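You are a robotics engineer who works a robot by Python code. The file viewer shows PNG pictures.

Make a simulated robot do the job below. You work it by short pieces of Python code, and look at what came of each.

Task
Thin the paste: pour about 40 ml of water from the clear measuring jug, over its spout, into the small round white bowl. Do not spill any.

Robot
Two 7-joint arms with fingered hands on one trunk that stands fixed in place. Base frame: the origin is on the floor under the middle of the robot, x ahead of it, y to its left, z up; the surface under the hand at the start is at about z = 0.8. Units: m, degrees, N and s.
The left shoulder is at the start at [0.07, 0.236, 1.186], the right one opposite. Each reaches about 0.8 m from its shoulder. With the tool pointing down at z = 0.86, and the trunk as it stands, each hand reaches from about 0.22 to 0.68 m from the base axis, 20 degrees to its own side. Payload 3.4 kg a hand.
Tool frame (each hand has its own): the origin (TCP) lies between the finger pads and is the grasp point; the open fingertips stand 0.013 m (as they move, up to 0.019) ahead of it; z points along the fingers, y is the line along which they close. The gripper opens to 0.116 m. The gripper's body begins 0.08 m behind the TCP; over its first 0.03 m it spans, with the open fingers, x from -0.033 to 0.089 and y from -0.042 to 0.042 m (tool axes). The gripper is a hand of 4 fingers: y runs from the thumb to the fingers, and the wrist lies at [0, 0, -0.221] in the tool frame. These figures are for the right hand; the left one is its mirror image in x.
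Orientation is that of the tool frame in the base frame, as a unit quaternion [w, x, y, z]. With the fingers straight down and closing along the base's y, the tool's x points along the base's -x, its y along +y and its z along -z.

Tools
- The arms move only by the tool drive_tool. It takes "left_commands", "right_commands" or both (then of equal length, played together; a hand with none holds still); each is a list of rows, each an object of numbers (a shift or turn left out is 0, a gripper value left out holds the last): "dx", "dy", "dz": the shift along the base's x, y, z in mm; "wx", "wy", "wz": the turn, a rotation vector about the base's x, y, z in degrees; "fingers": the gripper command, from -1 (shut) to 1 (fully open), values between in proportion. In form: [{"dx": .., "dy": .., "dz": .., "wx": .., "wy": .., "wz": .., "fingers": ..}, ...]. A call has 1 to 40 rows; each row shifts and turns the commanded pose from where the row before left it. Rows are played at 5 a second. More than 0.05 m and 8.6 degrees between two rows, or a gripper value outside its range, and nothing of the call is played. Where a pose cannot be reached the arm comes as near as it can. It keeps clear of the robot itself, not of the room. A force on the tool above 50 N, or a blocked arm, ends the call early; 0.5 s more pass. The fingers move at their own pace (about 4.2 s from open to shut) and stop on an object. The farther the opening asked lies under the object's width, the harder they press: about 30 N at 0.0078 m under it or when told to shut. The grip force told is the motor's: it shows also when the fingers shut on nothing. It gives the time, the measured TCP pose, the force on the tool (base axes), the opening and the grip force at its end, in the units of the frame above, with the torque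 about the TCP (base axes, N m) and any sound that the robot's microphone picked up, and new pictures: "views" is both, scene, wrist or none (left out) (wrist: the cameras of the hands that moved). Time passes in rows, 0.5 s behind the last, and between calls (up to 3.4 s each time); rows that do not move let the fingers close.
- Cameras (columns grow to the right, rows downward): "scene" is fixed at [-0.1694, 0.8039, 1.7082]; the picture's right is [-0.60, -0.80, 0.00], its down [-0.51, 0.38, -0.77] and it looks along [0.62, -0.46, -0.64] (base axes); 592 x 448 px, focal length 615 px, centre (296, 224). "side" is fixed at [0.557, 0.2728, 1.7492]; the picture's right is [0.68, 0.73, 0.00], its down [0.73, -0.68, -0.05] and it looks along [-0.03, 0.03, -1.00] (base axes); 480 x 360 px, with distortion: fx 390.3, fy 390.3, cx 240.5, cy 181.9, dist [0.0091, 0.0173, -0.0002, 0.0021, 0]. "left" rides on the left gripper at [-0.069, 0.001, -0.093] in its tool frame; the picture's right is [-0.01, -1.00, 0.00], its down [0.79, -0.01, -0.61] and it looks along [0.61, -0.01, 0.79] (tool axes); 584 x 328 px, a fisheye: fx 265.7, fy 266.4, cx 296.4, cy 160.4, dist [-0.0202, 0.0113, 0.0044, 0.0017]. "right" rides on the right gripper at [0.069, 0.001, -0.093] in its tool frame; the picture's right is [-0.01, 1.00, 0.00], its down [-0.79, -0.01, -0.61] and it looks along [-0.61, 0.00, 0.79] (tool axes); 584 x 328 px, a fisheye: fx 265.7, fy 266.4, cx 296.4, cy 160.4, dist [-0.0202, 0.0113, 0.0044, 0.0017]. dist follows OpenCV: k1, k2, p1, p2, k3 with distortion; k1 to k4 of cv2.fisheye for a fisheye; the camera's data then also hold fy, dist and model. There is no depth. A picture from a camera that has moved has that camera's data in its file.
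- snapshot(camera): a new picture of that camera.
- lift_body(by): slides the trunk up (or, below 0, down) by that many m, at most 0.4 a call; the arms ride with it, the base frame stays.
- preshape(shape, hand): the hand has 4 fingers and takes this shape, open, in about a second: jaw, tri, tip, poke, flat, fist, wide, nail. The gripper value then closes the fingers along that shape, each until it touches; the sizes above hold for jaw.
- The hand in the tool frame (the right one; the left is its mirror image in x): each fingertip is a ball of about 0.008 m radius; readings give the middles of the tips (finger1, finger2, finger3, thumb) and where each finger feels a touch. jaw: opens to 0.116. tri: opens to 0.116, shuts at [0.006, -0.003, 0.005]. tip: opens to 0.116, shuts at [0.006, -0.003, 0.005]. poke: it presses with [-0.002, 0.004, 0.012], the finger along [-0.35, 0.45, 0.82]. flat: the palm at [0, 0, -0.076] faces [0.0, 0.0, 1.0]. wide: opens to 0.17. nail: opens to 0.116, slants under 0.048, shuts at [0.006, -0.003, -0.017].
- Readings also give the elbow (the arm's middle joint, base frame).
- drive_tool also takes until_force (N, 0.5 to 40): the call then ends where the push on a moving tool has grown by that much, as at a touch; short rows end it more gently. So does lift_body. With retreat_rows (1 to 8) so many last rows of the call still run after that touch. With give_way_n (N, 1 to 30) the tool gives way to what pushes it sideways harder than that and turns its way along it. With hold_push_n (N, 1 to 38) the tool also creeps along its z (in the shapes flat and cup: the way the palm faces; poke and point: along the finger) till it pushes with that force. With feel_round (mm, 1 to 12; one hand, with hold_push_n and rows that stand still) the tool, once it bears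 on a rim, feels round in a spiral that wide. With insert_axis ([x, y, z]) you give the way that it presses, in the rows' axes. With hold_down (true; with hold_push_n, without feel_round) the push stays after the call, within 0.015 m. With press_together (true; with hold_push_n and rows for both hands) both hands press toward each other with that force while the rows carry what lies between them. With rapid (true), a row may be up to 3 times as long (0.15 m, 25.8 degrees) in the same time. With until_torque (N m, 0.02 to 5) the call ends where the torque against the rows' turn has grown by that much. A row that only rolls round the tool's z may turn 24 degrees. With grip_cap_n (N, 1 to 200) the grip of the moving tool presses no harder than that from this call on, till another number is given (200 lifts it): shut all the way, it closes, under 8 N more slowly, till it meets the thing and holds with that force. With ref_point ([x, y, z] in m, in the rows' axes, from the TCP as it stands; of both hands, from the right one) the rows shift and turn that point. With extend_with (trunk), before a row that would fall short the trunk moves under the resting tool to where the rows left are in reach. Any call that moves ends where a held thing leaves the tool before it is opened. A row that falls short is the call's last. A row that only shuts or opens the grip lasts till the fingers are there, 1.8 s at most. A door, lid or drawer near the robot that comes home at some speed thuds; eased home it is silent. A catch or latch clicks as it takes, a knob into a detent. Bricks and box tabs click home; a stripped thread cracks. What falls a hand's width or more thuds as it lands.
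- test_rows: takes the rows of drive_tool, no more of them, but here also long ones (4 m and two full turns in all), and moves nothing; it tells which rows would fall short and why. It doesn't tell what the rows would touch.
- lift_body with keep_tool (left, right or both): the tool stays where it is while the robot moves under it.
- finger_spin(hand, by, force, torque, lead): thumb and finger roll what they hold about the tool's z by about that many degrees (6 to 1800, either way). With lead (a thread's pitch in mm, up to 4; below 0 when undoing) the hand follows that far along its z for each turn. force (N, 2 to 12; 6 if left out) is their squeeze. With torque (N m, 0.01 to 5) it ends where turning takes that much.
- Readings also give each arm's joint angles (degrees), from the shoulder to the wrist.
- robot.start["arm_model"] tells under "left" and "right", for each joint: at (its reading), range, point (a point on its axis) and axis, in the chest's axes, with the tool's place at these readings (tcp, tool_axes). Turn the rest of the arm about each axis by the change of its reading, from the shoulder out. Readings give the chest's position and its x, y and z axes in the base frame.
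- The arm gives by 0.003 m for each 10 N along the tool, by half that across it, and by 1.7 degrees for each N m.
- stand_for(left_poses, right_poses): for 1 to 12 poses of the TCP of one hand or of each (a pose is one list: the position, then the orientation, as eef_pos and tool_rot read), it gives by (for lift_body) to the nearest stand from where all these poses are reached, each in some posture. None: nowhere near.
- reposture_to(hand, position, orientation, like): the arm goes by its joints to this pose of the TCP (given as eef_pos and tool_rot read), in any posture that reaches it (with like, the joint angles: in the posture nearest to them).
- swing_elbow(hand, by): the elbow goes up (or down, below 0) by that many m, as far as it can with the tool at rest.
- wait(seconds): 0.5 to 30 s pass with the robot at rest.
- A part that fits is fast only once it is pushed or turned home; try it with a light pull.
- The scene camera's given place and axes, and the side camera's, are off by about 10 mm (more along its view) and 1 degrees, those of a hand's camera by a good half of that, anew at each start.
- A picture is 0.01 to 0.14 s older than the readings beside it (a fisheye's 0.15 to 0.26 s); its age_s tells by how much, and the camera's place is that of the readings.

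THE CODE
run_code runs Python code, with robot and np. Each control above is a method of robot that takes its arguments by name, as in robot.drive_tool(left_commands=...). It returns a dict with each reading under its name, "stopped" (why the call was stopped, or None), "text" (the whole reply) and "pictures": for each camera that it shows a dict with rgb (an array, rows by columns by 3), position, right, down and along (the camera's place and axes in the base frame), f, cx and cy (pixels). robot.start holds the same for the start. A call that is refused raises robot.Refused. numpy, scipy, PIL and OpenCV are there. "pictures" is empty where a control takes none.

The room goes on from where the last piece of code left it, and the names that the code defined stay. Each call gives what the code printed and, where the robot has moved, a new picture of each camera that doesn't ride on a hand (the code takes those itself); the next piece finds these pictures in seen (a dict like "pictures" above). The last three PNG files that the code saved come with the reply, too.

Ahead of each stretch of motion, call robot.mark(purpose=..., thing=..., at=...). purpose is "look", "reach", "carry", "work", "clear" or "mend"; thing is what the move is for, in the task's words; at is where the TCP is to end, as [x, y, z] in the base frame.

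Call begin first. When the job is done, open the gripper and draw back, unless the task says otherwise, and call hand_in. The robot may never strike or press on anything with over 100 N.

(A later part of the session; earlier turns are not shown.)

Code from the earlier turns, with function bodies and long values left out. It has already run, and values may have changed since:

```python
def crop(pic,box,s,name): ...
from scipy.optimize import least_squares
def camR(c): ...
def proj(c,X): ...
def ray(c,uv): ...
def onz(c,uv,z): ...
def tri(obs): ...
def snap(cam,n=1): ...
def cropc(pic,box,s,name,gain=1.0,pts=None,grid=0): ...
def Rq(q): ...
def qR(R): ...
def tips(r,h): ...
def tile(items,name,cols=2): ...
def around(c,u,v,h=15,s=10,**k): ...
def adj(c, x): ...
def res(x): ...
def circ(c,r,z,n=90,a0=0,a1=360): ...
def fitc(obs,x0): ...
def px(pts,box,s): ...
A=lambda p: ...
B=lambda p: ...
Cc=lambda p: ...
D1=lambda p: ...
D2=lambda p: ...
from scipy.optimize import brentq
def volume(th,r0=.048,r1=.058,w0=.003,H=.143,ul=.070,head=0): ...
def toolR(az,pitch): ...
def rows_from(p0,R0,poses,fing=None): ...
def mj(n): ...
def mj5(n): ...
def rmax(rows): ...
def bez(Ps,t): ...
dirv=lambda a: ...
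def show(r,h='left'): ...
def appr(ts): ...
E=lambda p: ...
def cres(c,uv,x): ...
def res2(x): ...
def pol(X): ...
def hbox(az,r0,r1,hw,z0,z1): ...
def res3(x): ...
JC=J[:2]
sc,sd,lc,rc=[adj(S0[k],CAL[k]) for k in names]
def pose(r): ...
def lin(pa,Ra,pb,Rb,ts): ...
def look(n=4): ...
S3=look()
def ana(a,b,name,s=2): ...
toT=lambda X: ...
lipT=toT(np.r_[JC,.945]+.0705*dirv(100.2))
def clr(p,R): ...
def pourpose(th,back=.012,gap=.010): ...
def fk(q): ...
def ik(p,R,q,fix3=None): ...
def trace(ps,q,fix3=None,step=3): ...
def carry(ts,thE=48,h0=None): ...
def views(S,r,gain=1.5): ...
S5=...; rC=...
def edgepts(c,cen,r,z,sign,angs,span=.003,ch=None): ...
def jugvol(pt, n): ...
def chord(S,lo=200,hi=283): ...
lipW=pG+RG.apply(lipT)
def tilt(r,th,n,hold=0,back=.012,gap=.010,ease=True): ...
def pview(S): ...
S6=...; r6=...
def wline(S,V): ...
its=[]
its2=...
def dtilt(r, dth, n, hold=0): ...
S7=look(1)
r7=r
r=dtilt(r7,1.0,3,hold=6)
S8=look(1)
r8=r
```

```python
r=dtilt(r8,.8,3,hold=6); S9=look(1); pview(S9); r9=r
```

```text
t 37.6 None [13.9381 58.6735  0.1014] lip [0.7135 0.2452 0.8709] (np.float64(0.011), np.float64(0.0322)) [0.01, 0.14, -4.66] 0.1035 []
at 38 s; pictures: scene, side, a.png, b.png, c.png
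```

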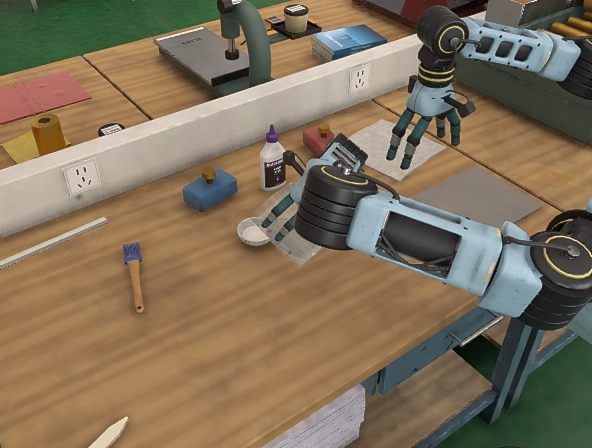

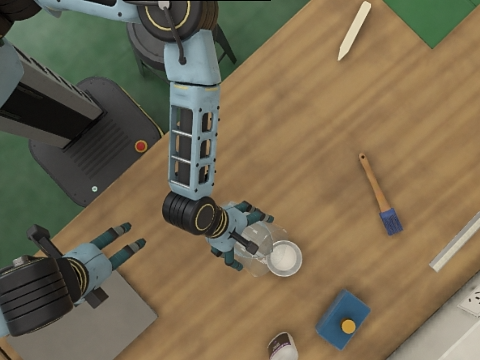

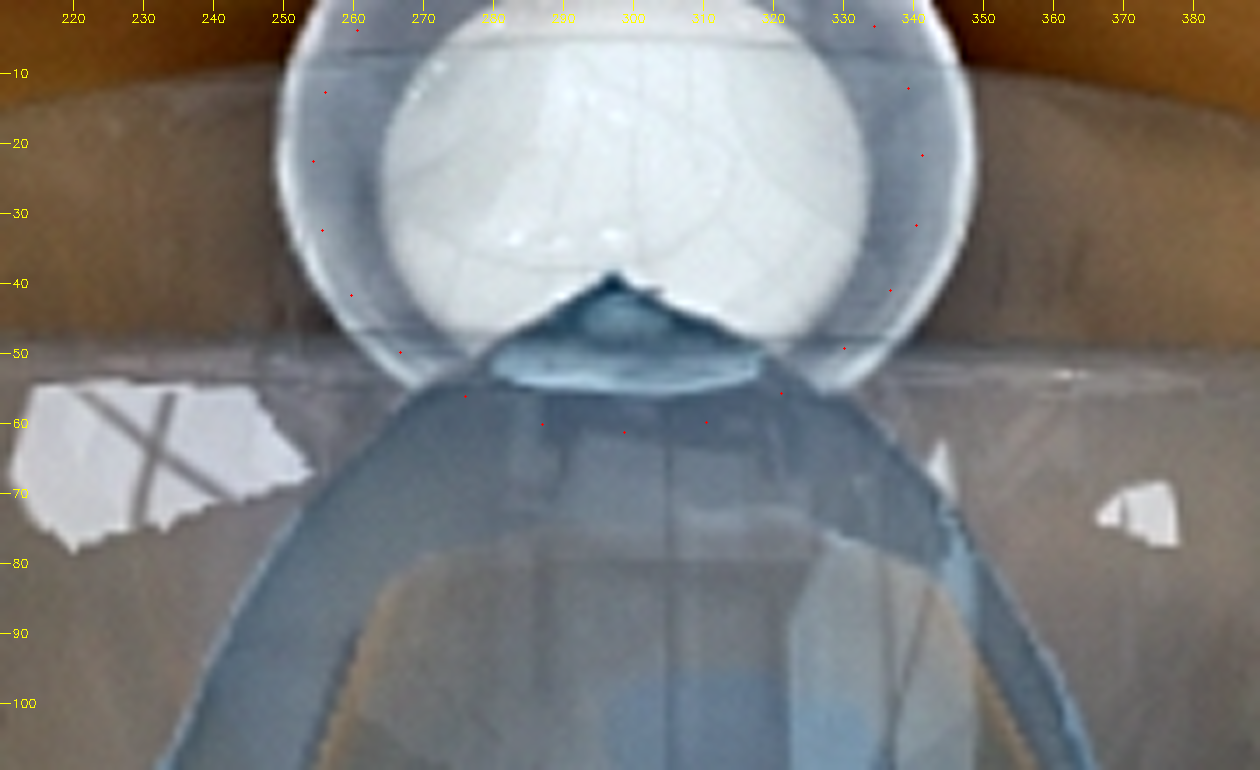

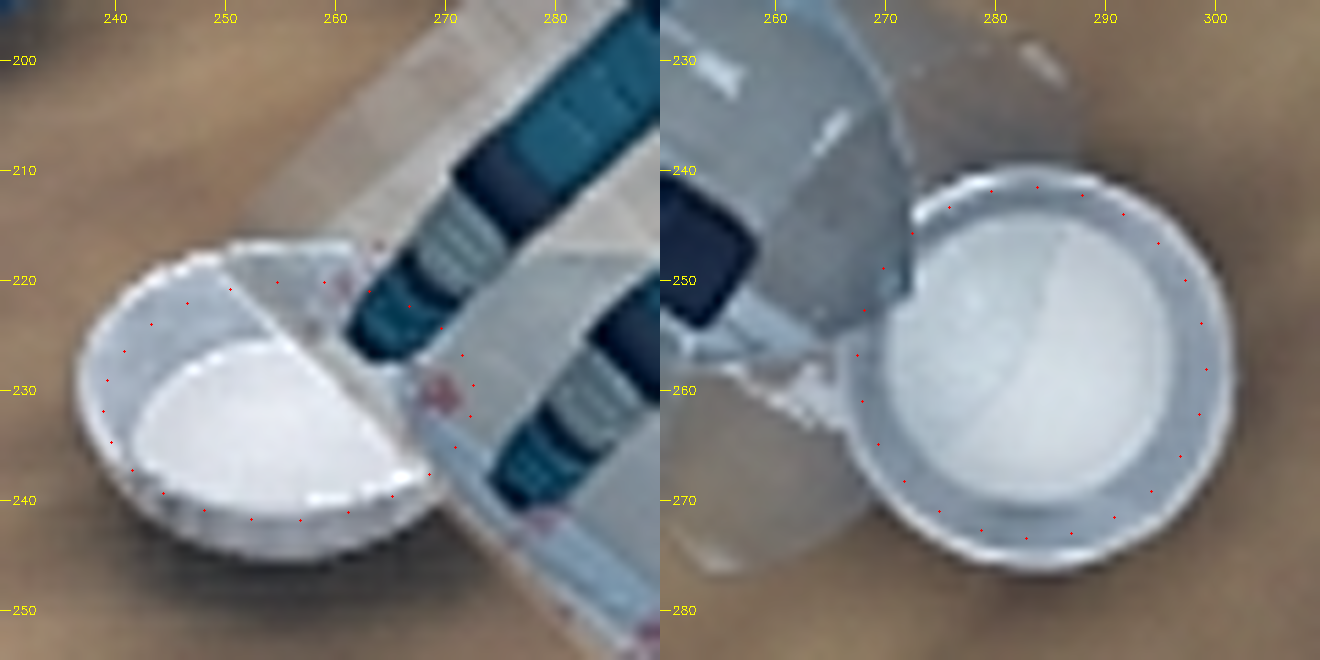

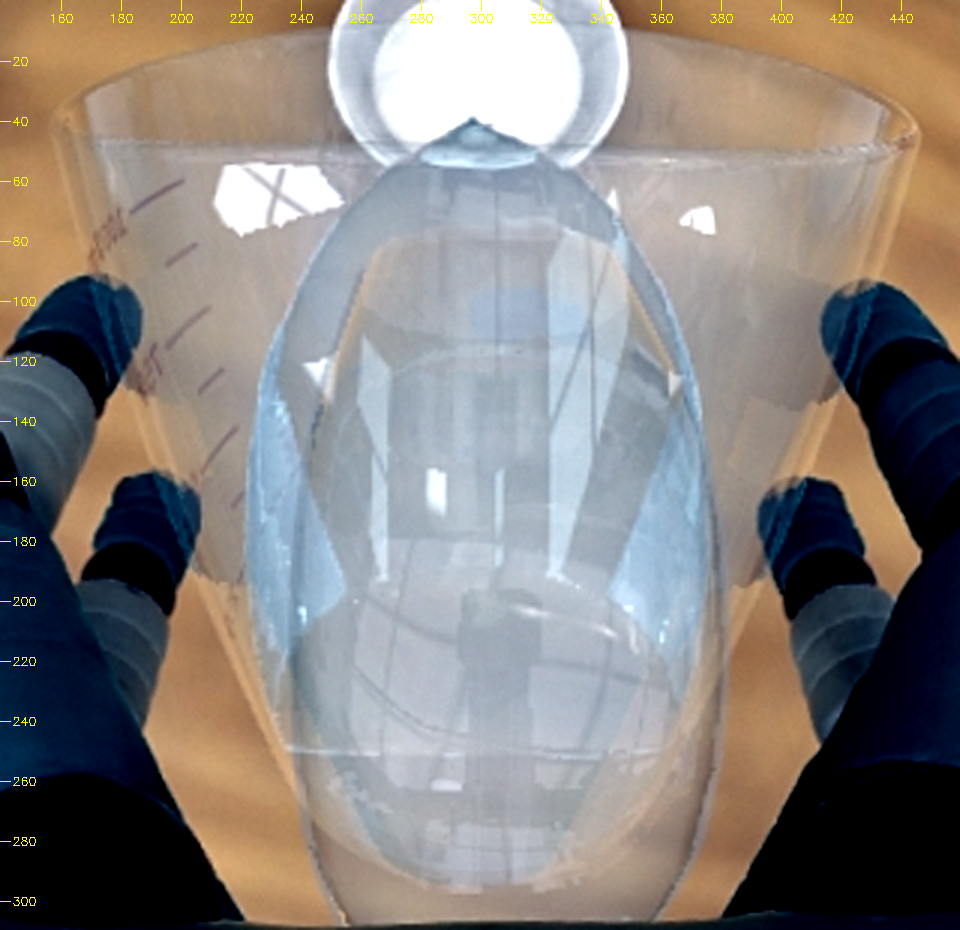

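```python
r=dtilt(r9,.8,3,hold=6); S10=look(1); pview(S10); r10=r
```

```text
t 39.5 None [13.8485 59.2654  0.026 ] lip [0.7136 0.2445 0.8695] (np.float64(0.0109), np.float64(0.0314)) [-0.16, 0.17, -4.47] 0.1035 []
at 40 s; pictures: scene, side, a.png, b.png, c.png
```

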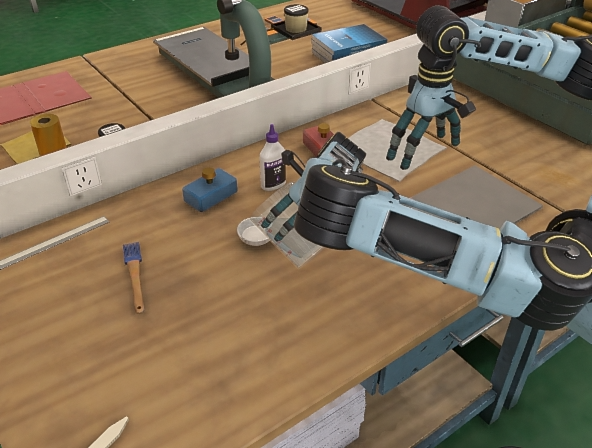

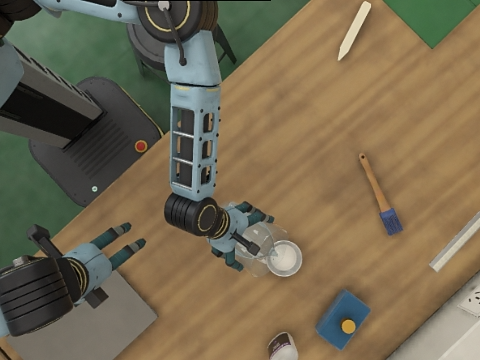

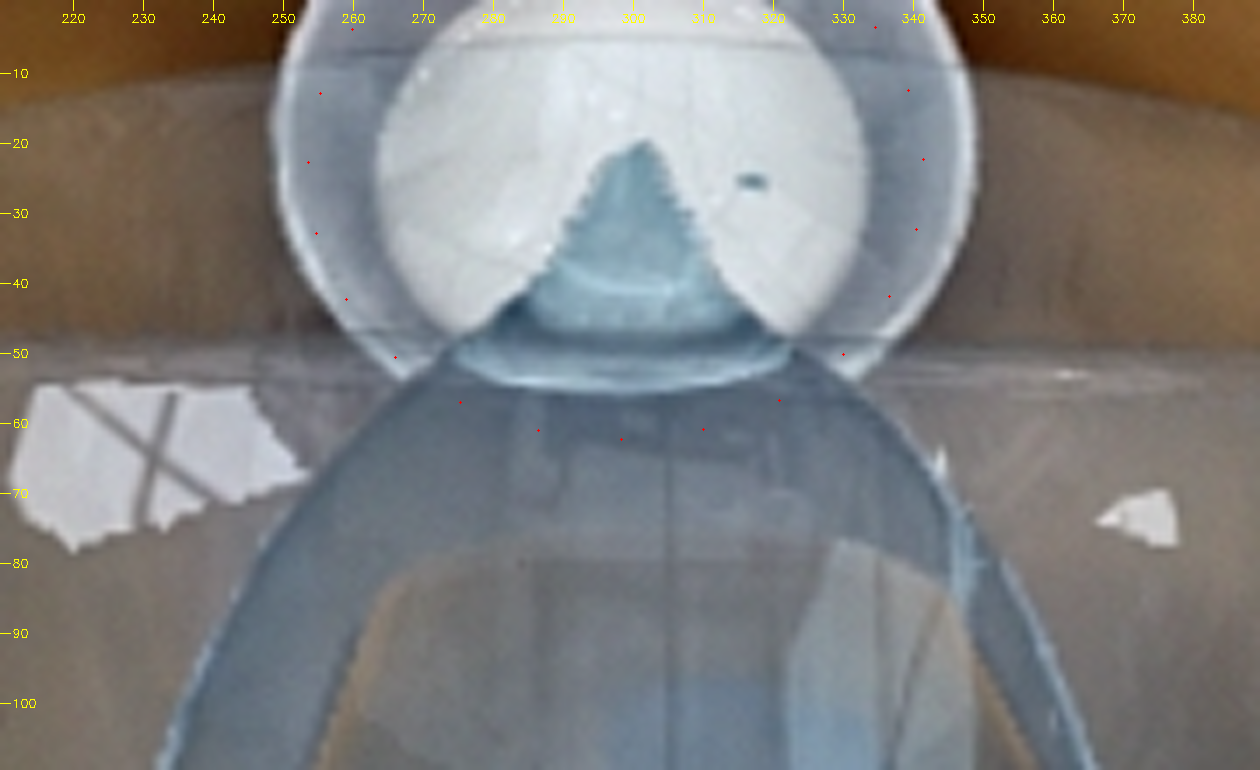

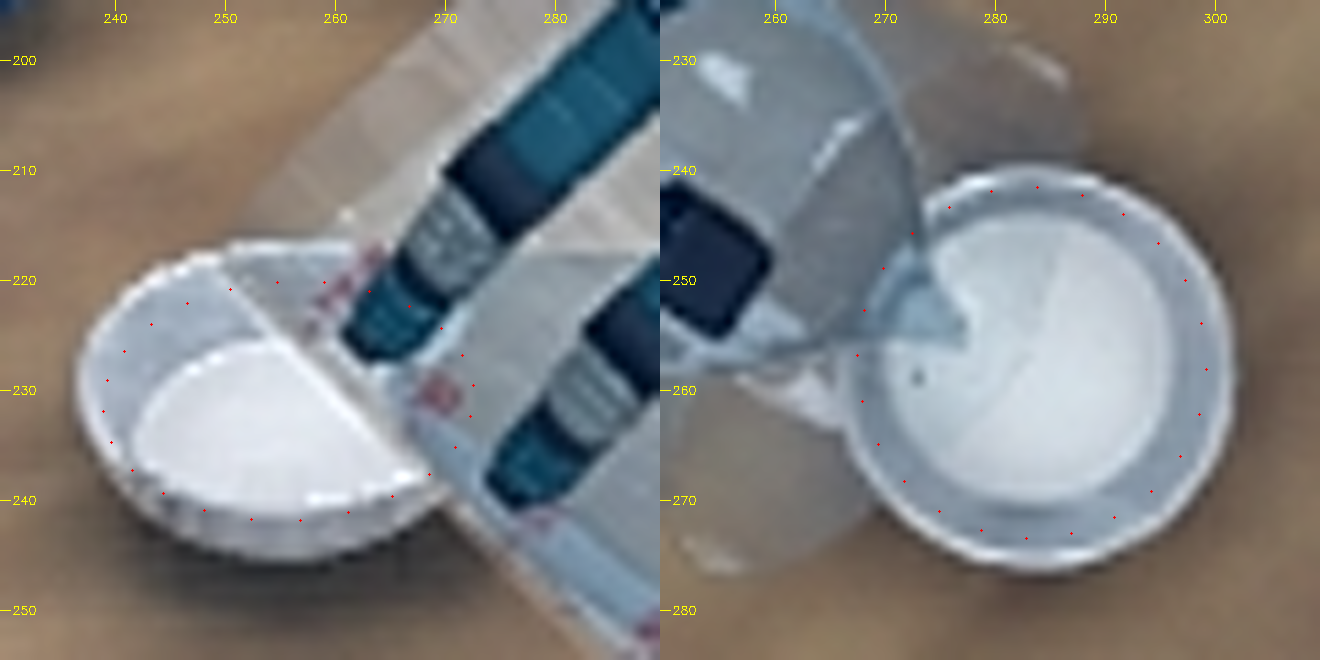

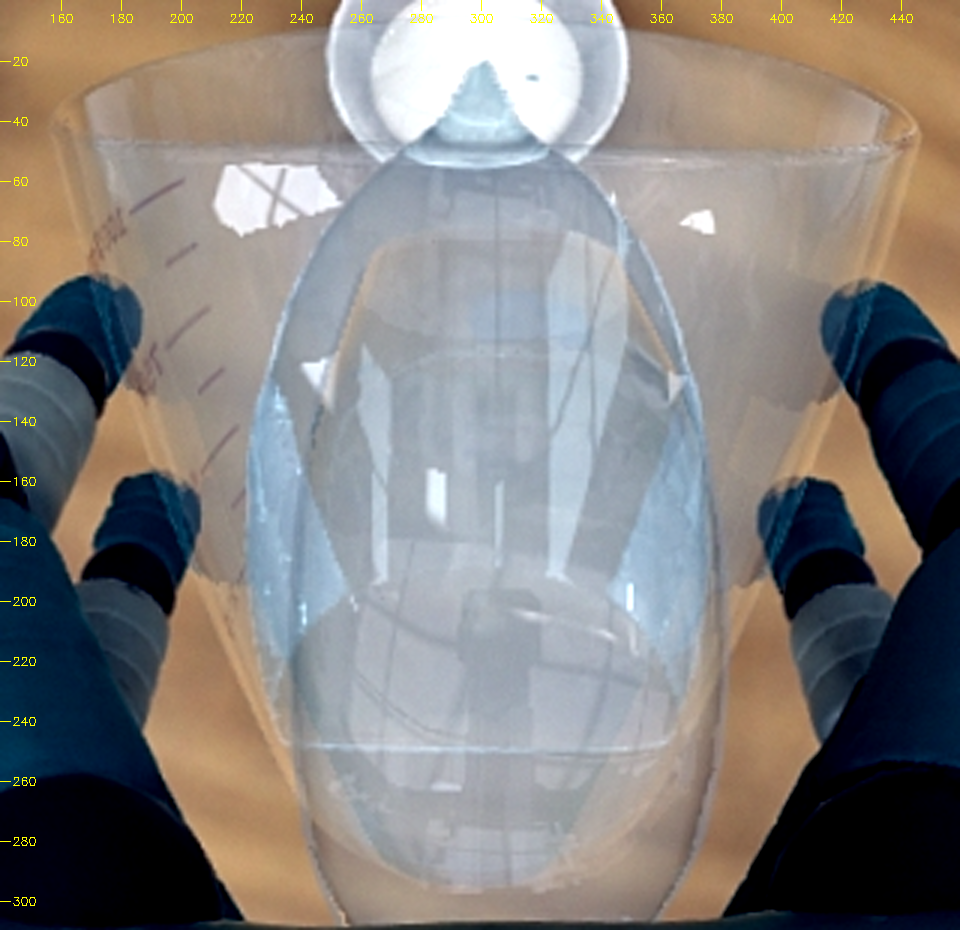

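```python
def chord(S,lo=228,hi=261):
    c=S['left']; a=c['rgbf']; vs=[]
    for u in range(262,340,6):
        g=a[:,u:u+6,2].mean(1); d=-np.diff(g); j=lo+np.argmax(d[lo:hi]); w=np.clip(d[j-1:j+2],0,None); vs.append(j+.5+(w[2]-w[0])/w.sum())
    vs=np.array(vs); v=vs[abs(vs-np.median(vs))<1.2].mean()
    pt=onz(S3['left'],(300,v),.804)[0]; n=camR(S3['left']).T@(camR(c)@[0,0,1])
    return np.array([v,np.degrees(np.arccos(n[2])),jugvol(pt,n),1000*n@(pt-lipW)]).round(2)
for S in (S6,S7,S8,S9,S10): print(chord(S))
r=dtilt(r10,.9,3,hold=6); S11=look(1); pview(S11); r11=r; print(chord(S11))
```

```text
[258.54  54.08 297.34  -5.89]
[254.77  56.52 298.74  -1.17]
[254.28  57.21 303.51   0.49]
[251.56  58.32 295.49   1.86]
[250.24  59.2  295.81   3.47]
t 41.4 None [13.7749 59.9971 -0.019 ] lip [0.7134 0.2454 0.8666] (np.float64(0.0097), np.float64(0.0294)) [-0.01, 0.0, -4.61] 0.1035 []
[249.52  59.84 298.12   4.8 ]
at 41 s; pictures: scene, side, a.png, b.png, c.png
```

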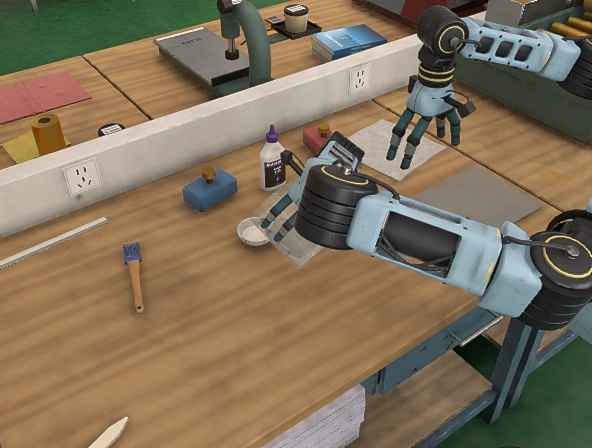

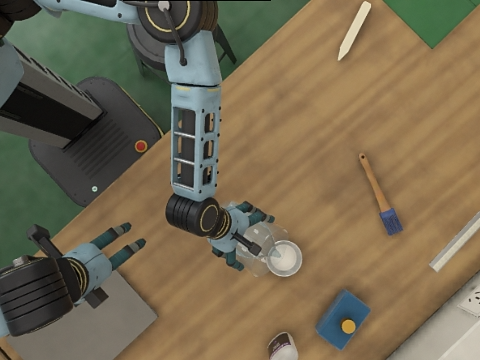

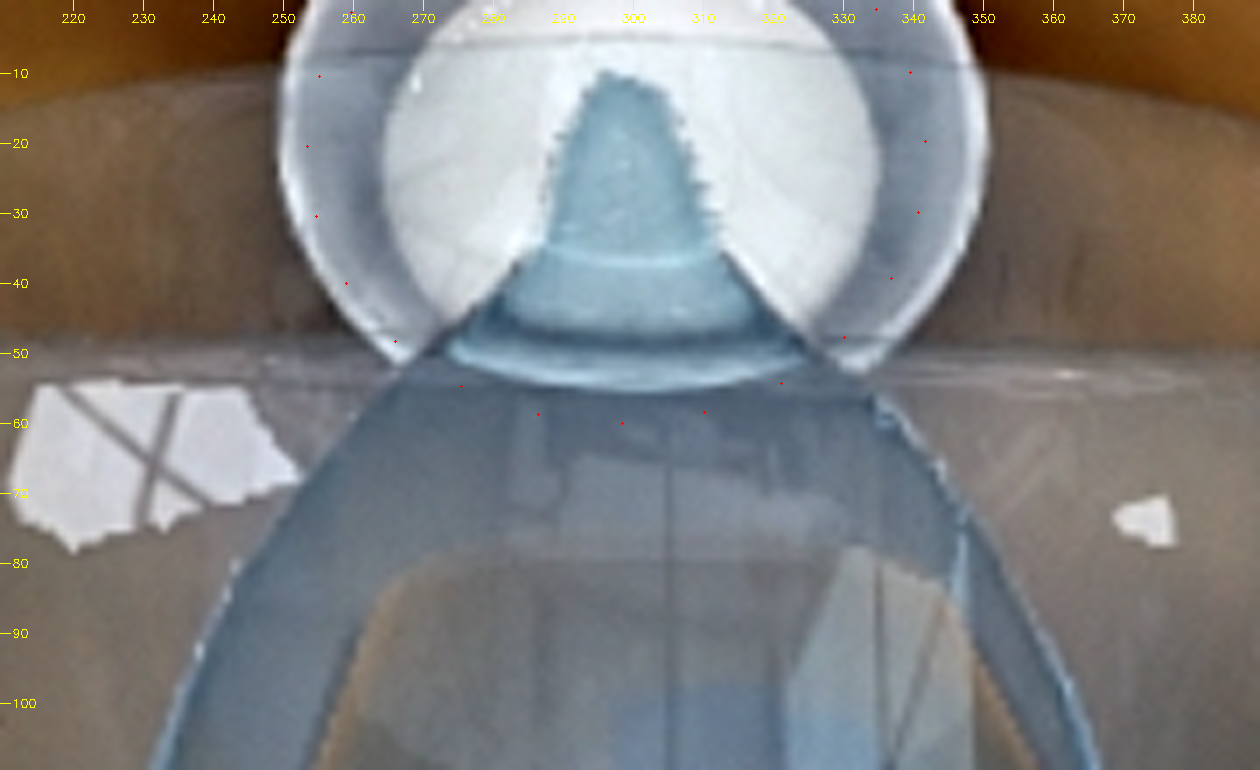

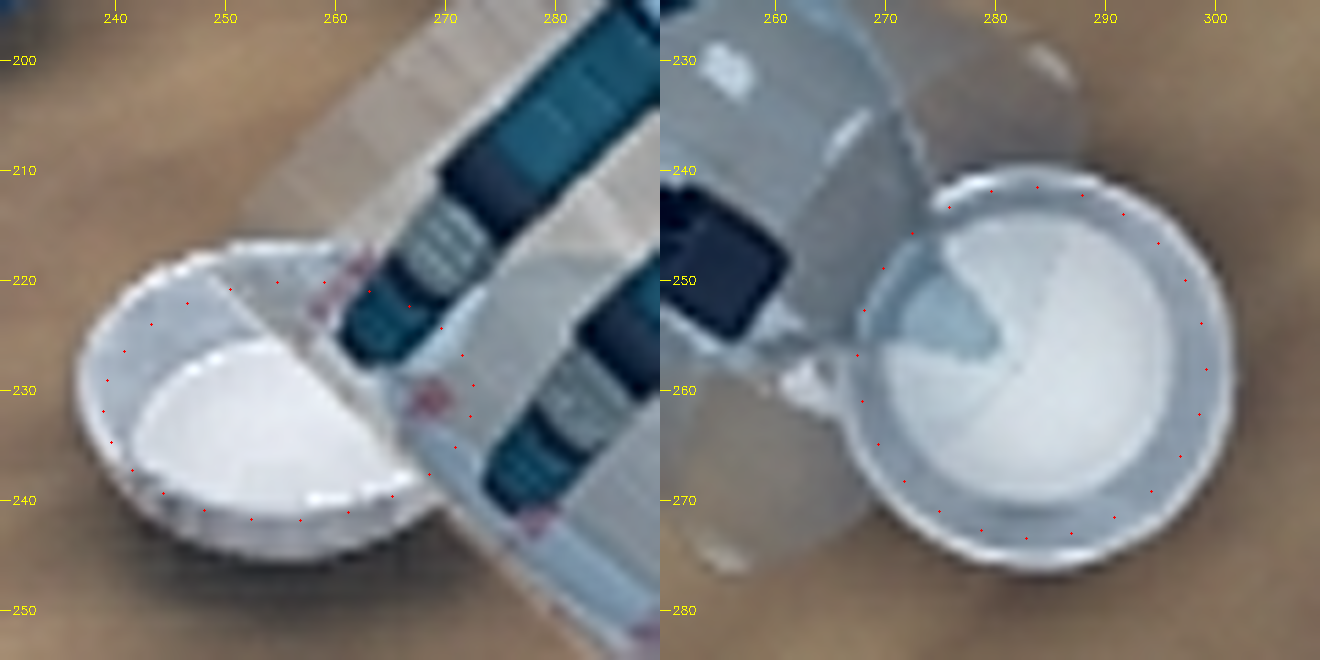

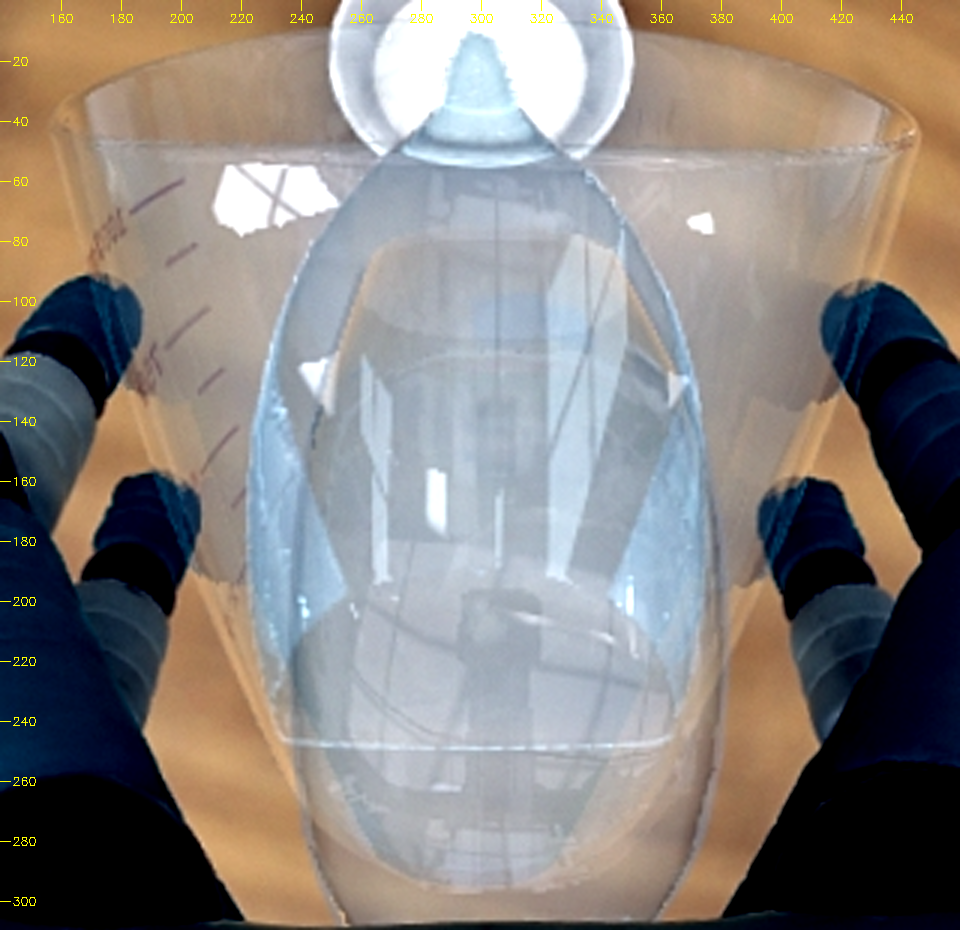

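```python
r=dtilt(r11,.9,3,hold=6); S12=look(1); pview(S12); r12=r; print(chord(S12))
```

```text
t 43.3 None [13.4162 60.981  -0.5843] lip [0.7114 0.2452 0.8664] (np.float64(0.0118), np.float64(0.0309)) [0.13, -0.02, -4.42] 0.1035 []
[247.52  60.88 294.54   6.34]
at 43 s; pictures: scene, side, a.png, b.png, c.png
```

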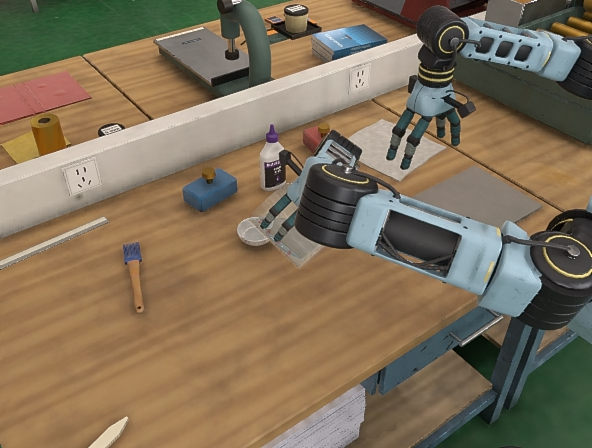

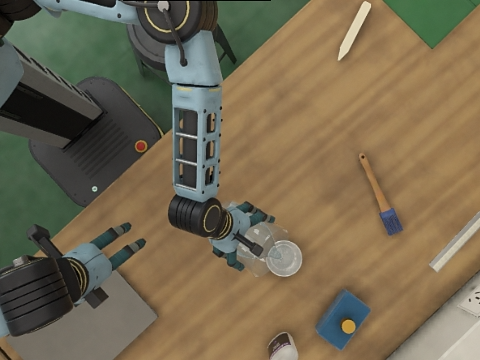

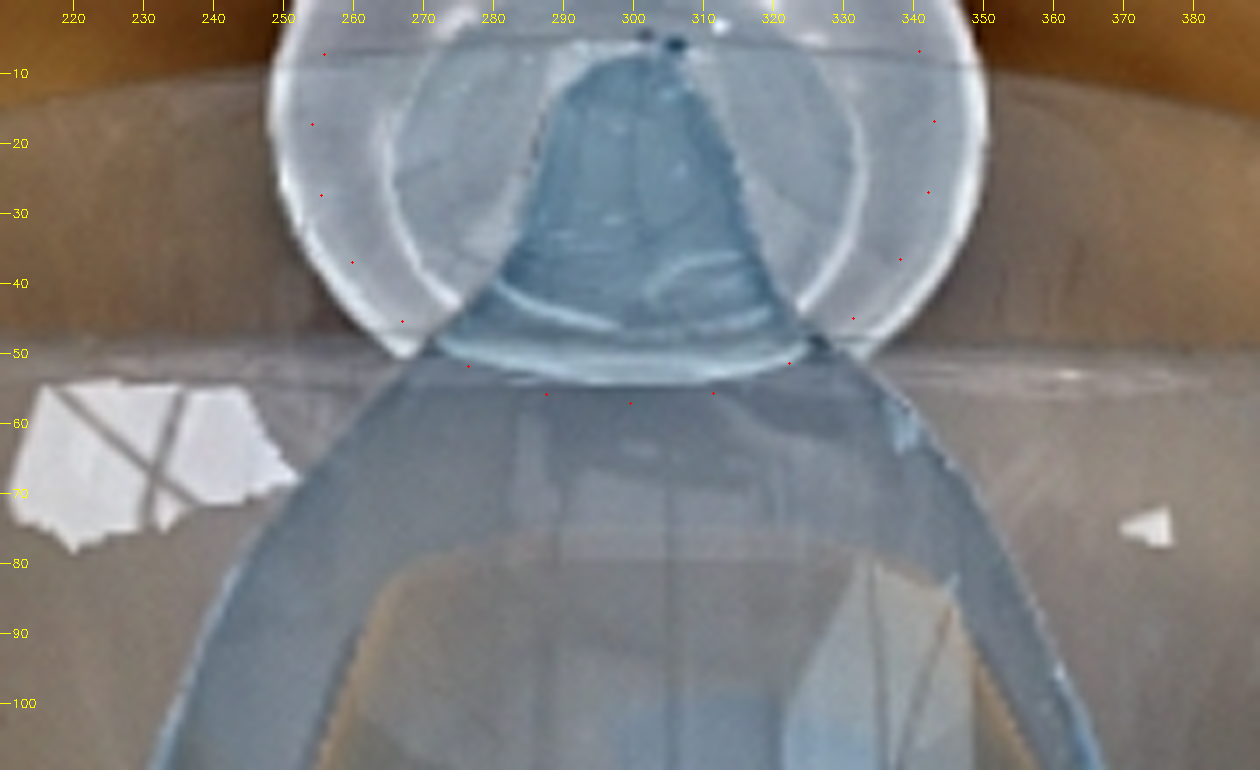

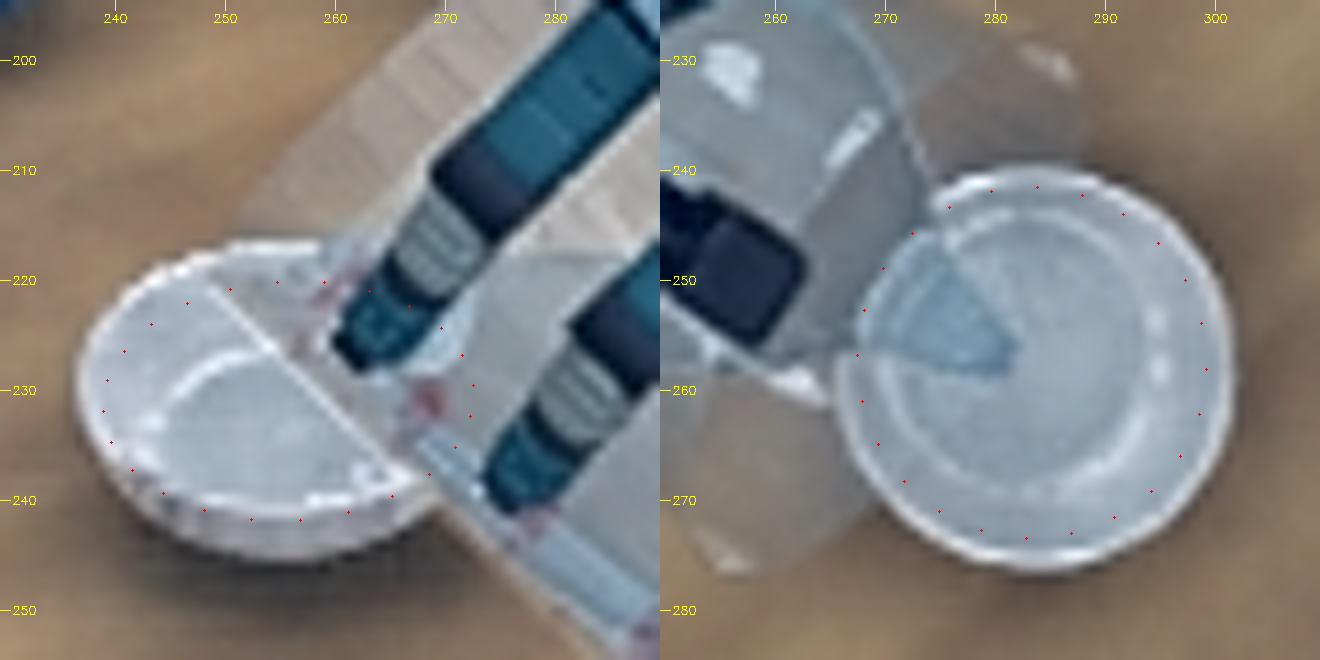

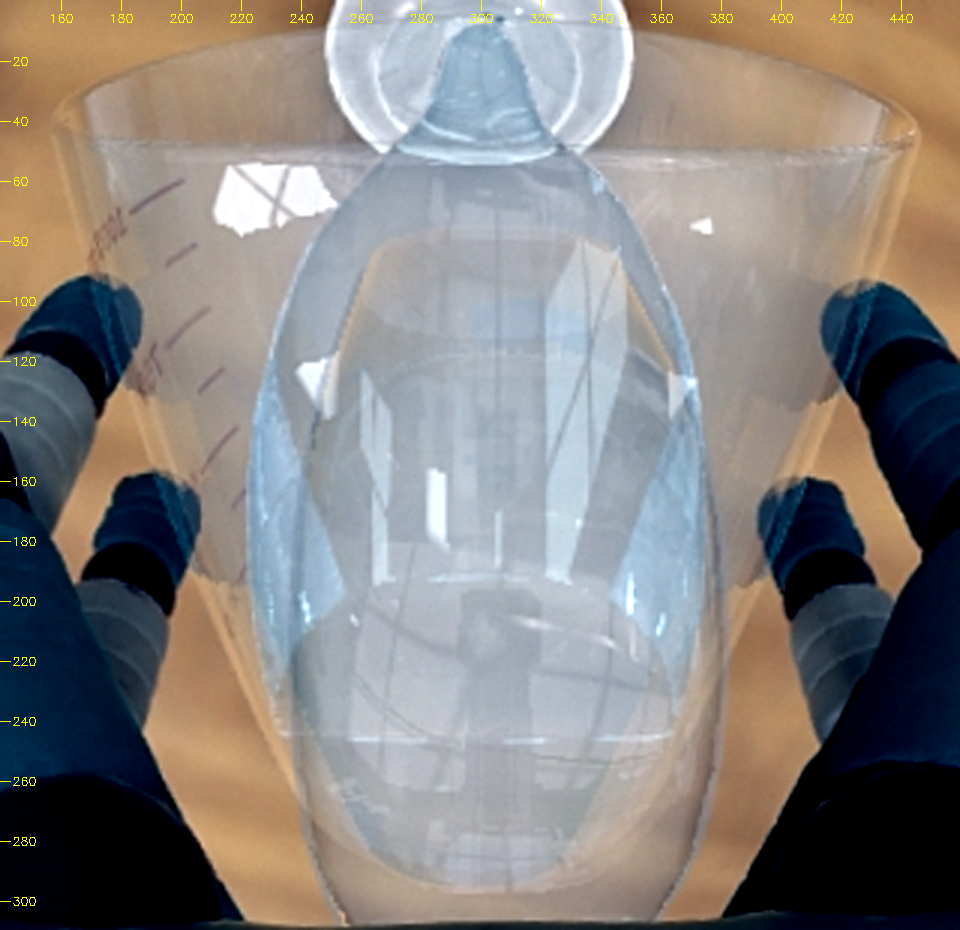

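```python
r=dtilt(r12,.7,3,hold=7); S13=look(1); pview(S13); r13=r; print(chord(S13))
```

```text
t 48.8 None [13.9643 61.8864  0.2272] lip [0.713  0.2457 0.8626] (np.float64(0.0101), np.float64(0.0274)) [0.13, -0.09, -4.32] 0.1034 []
[244.28  61.76 276.98   6.46]
at 49 s; pictures: scene, side, a.png, b.png, c.png
```

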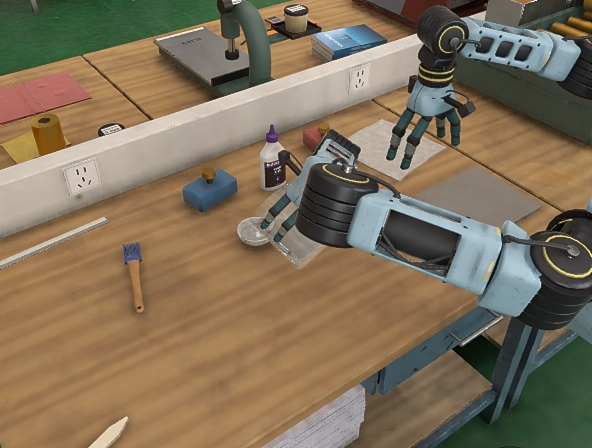

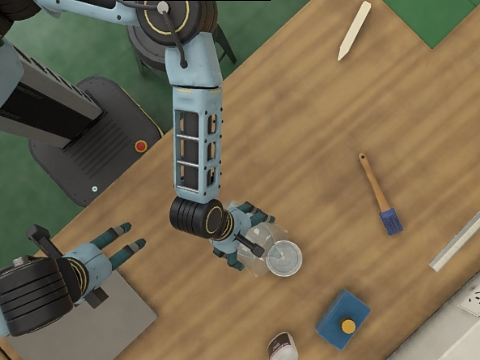

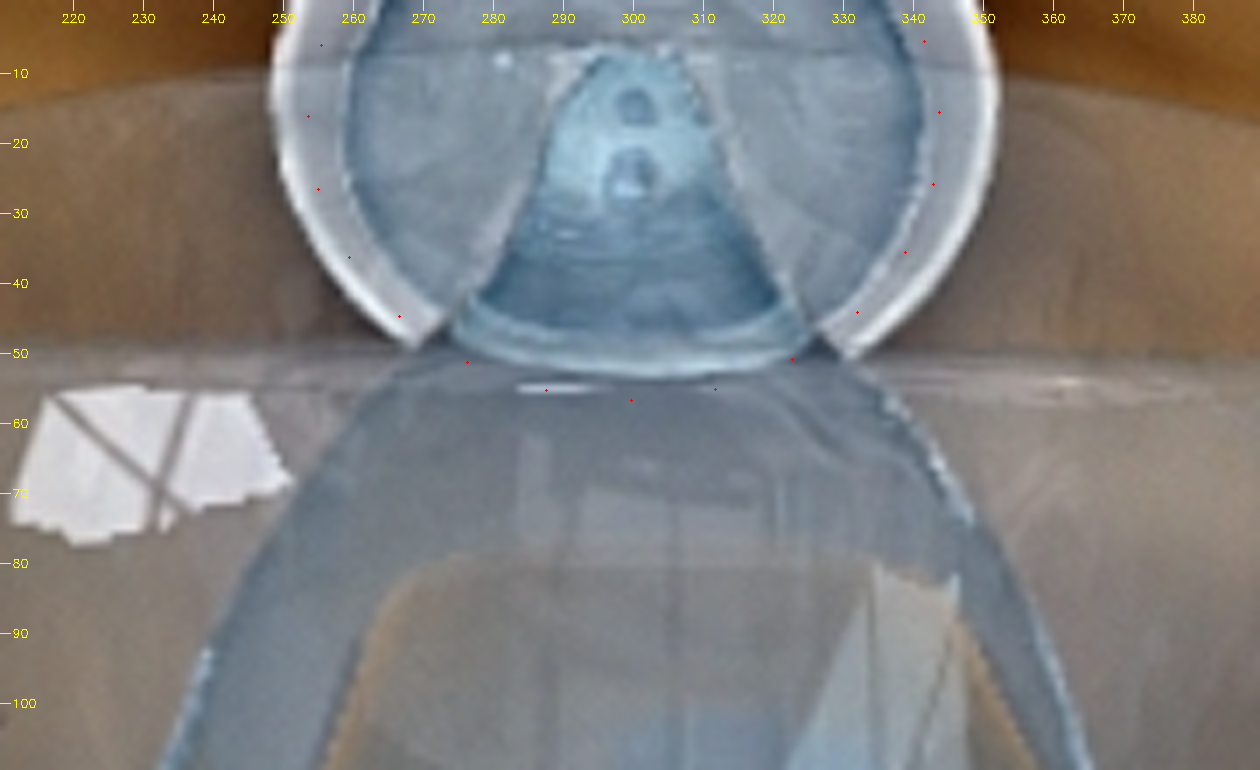

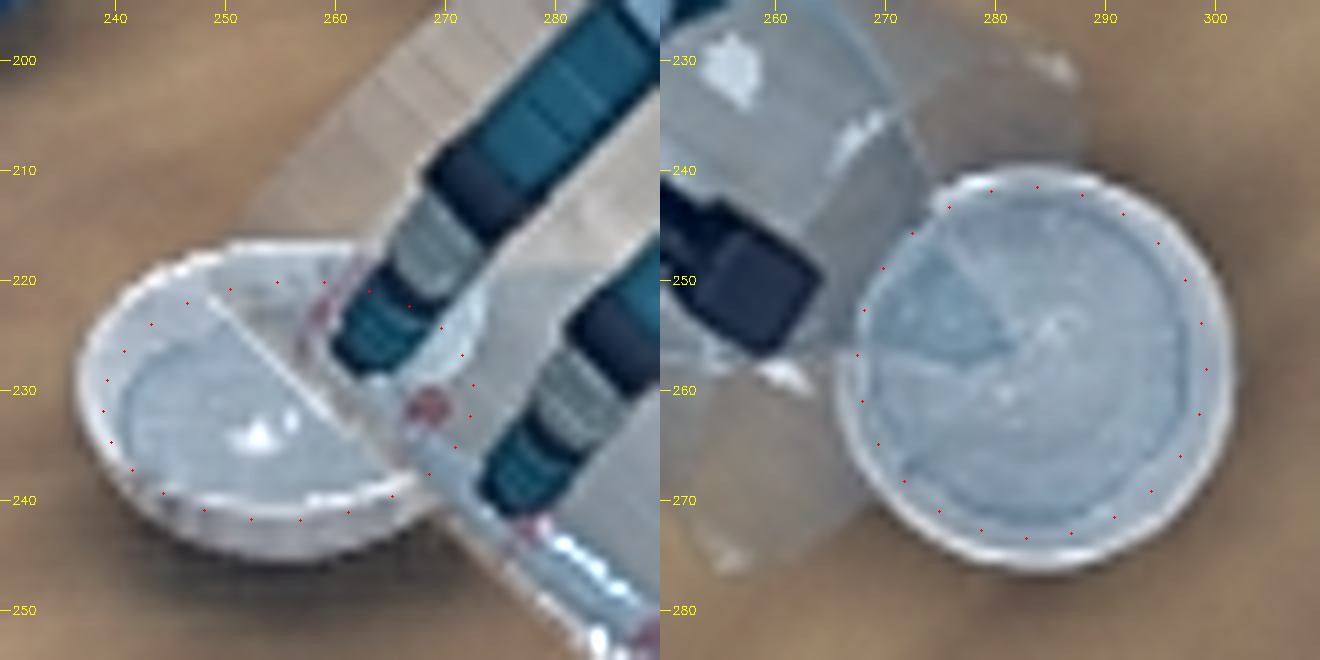

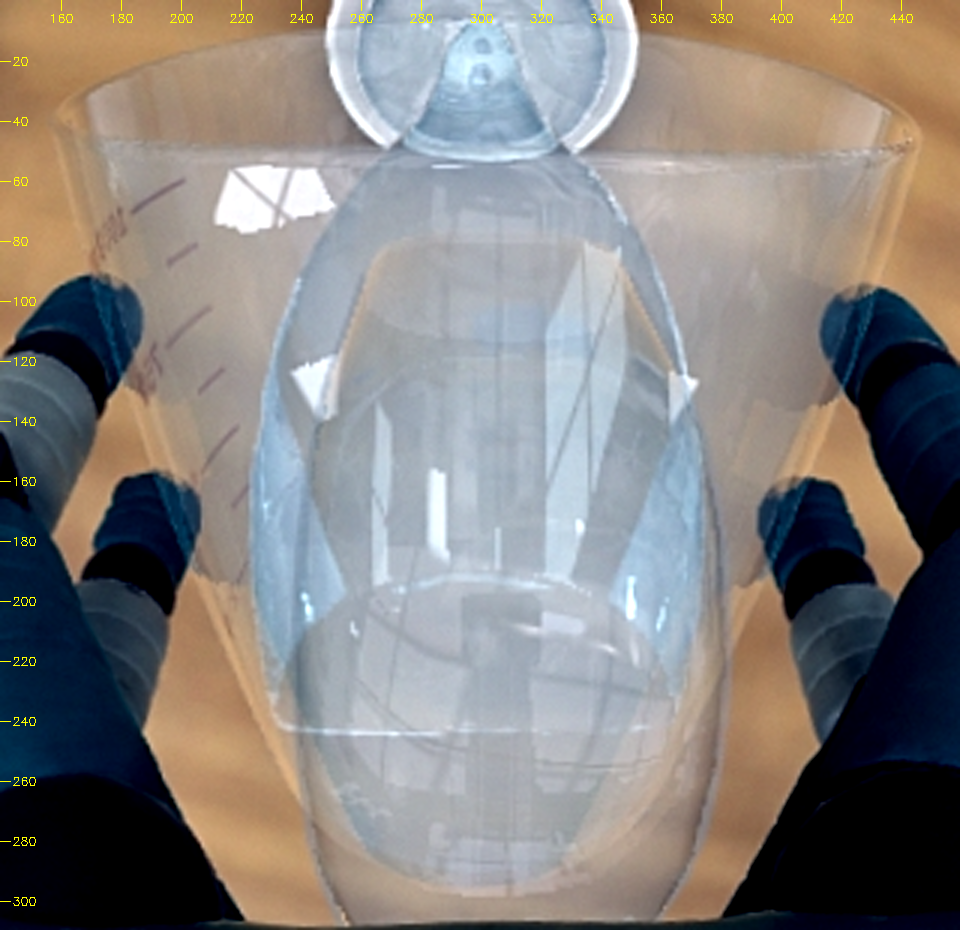

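```python
BC2=np.array([.7243,.2468])
def bowlfit(S,r0=.0345,z0=.817,angs=None):
    angs=angs or dict(left=list(range(70,150,6))+list(range(-120,-45,6)),side=range(-140,150,10),scene=range(0,80,6))
    obs=[(S[k],edgepts(S[k],BC2,r0,z0,1,a,.0028 if k!='scene' else .004,np.array([1.,0,-.4]))) for k,a in angs.items()]
    f=least_squares(lambda x:np.concatenate([cres(c,uv,[*BC2,*x]) for c,uv in obs if len(uv)]),[z0,r0],x_scale=.01,loss='soft_l1',f_scale=.3)
    z,rr=f.x; h=z-.8116
    print('bowl z,r',f.x,'vol',round(np.pi*h/3*(rr*rr+rr*.0313+.0313**2)*1e6,1),[len(u) for c,u in obs],f.fun.std().round(2)); return f.x
bowlfit(S13)
S14=look(1); print(chord(S14)); x=bowlfit(S14); pview(S14)
tile([(S['scene'],(230,195,330,285),7,dict(gain=1.5,grid=10,pts=[proj(sc,circ(BC2,x[1],x[0],30))])) for S in (S11,S14)],'c.png')
```

```text
bowl z,r [0.8174 0.0351] vol 19.9 [24, 27, 14] 0.79
[243.64  61.76 271.2    5.97]
bowl z,r [0.8187 0.0355] vol 24.8 [17, 12, 8] 0.9
at 52 s; pictures: a.png, b.png, c.png
```

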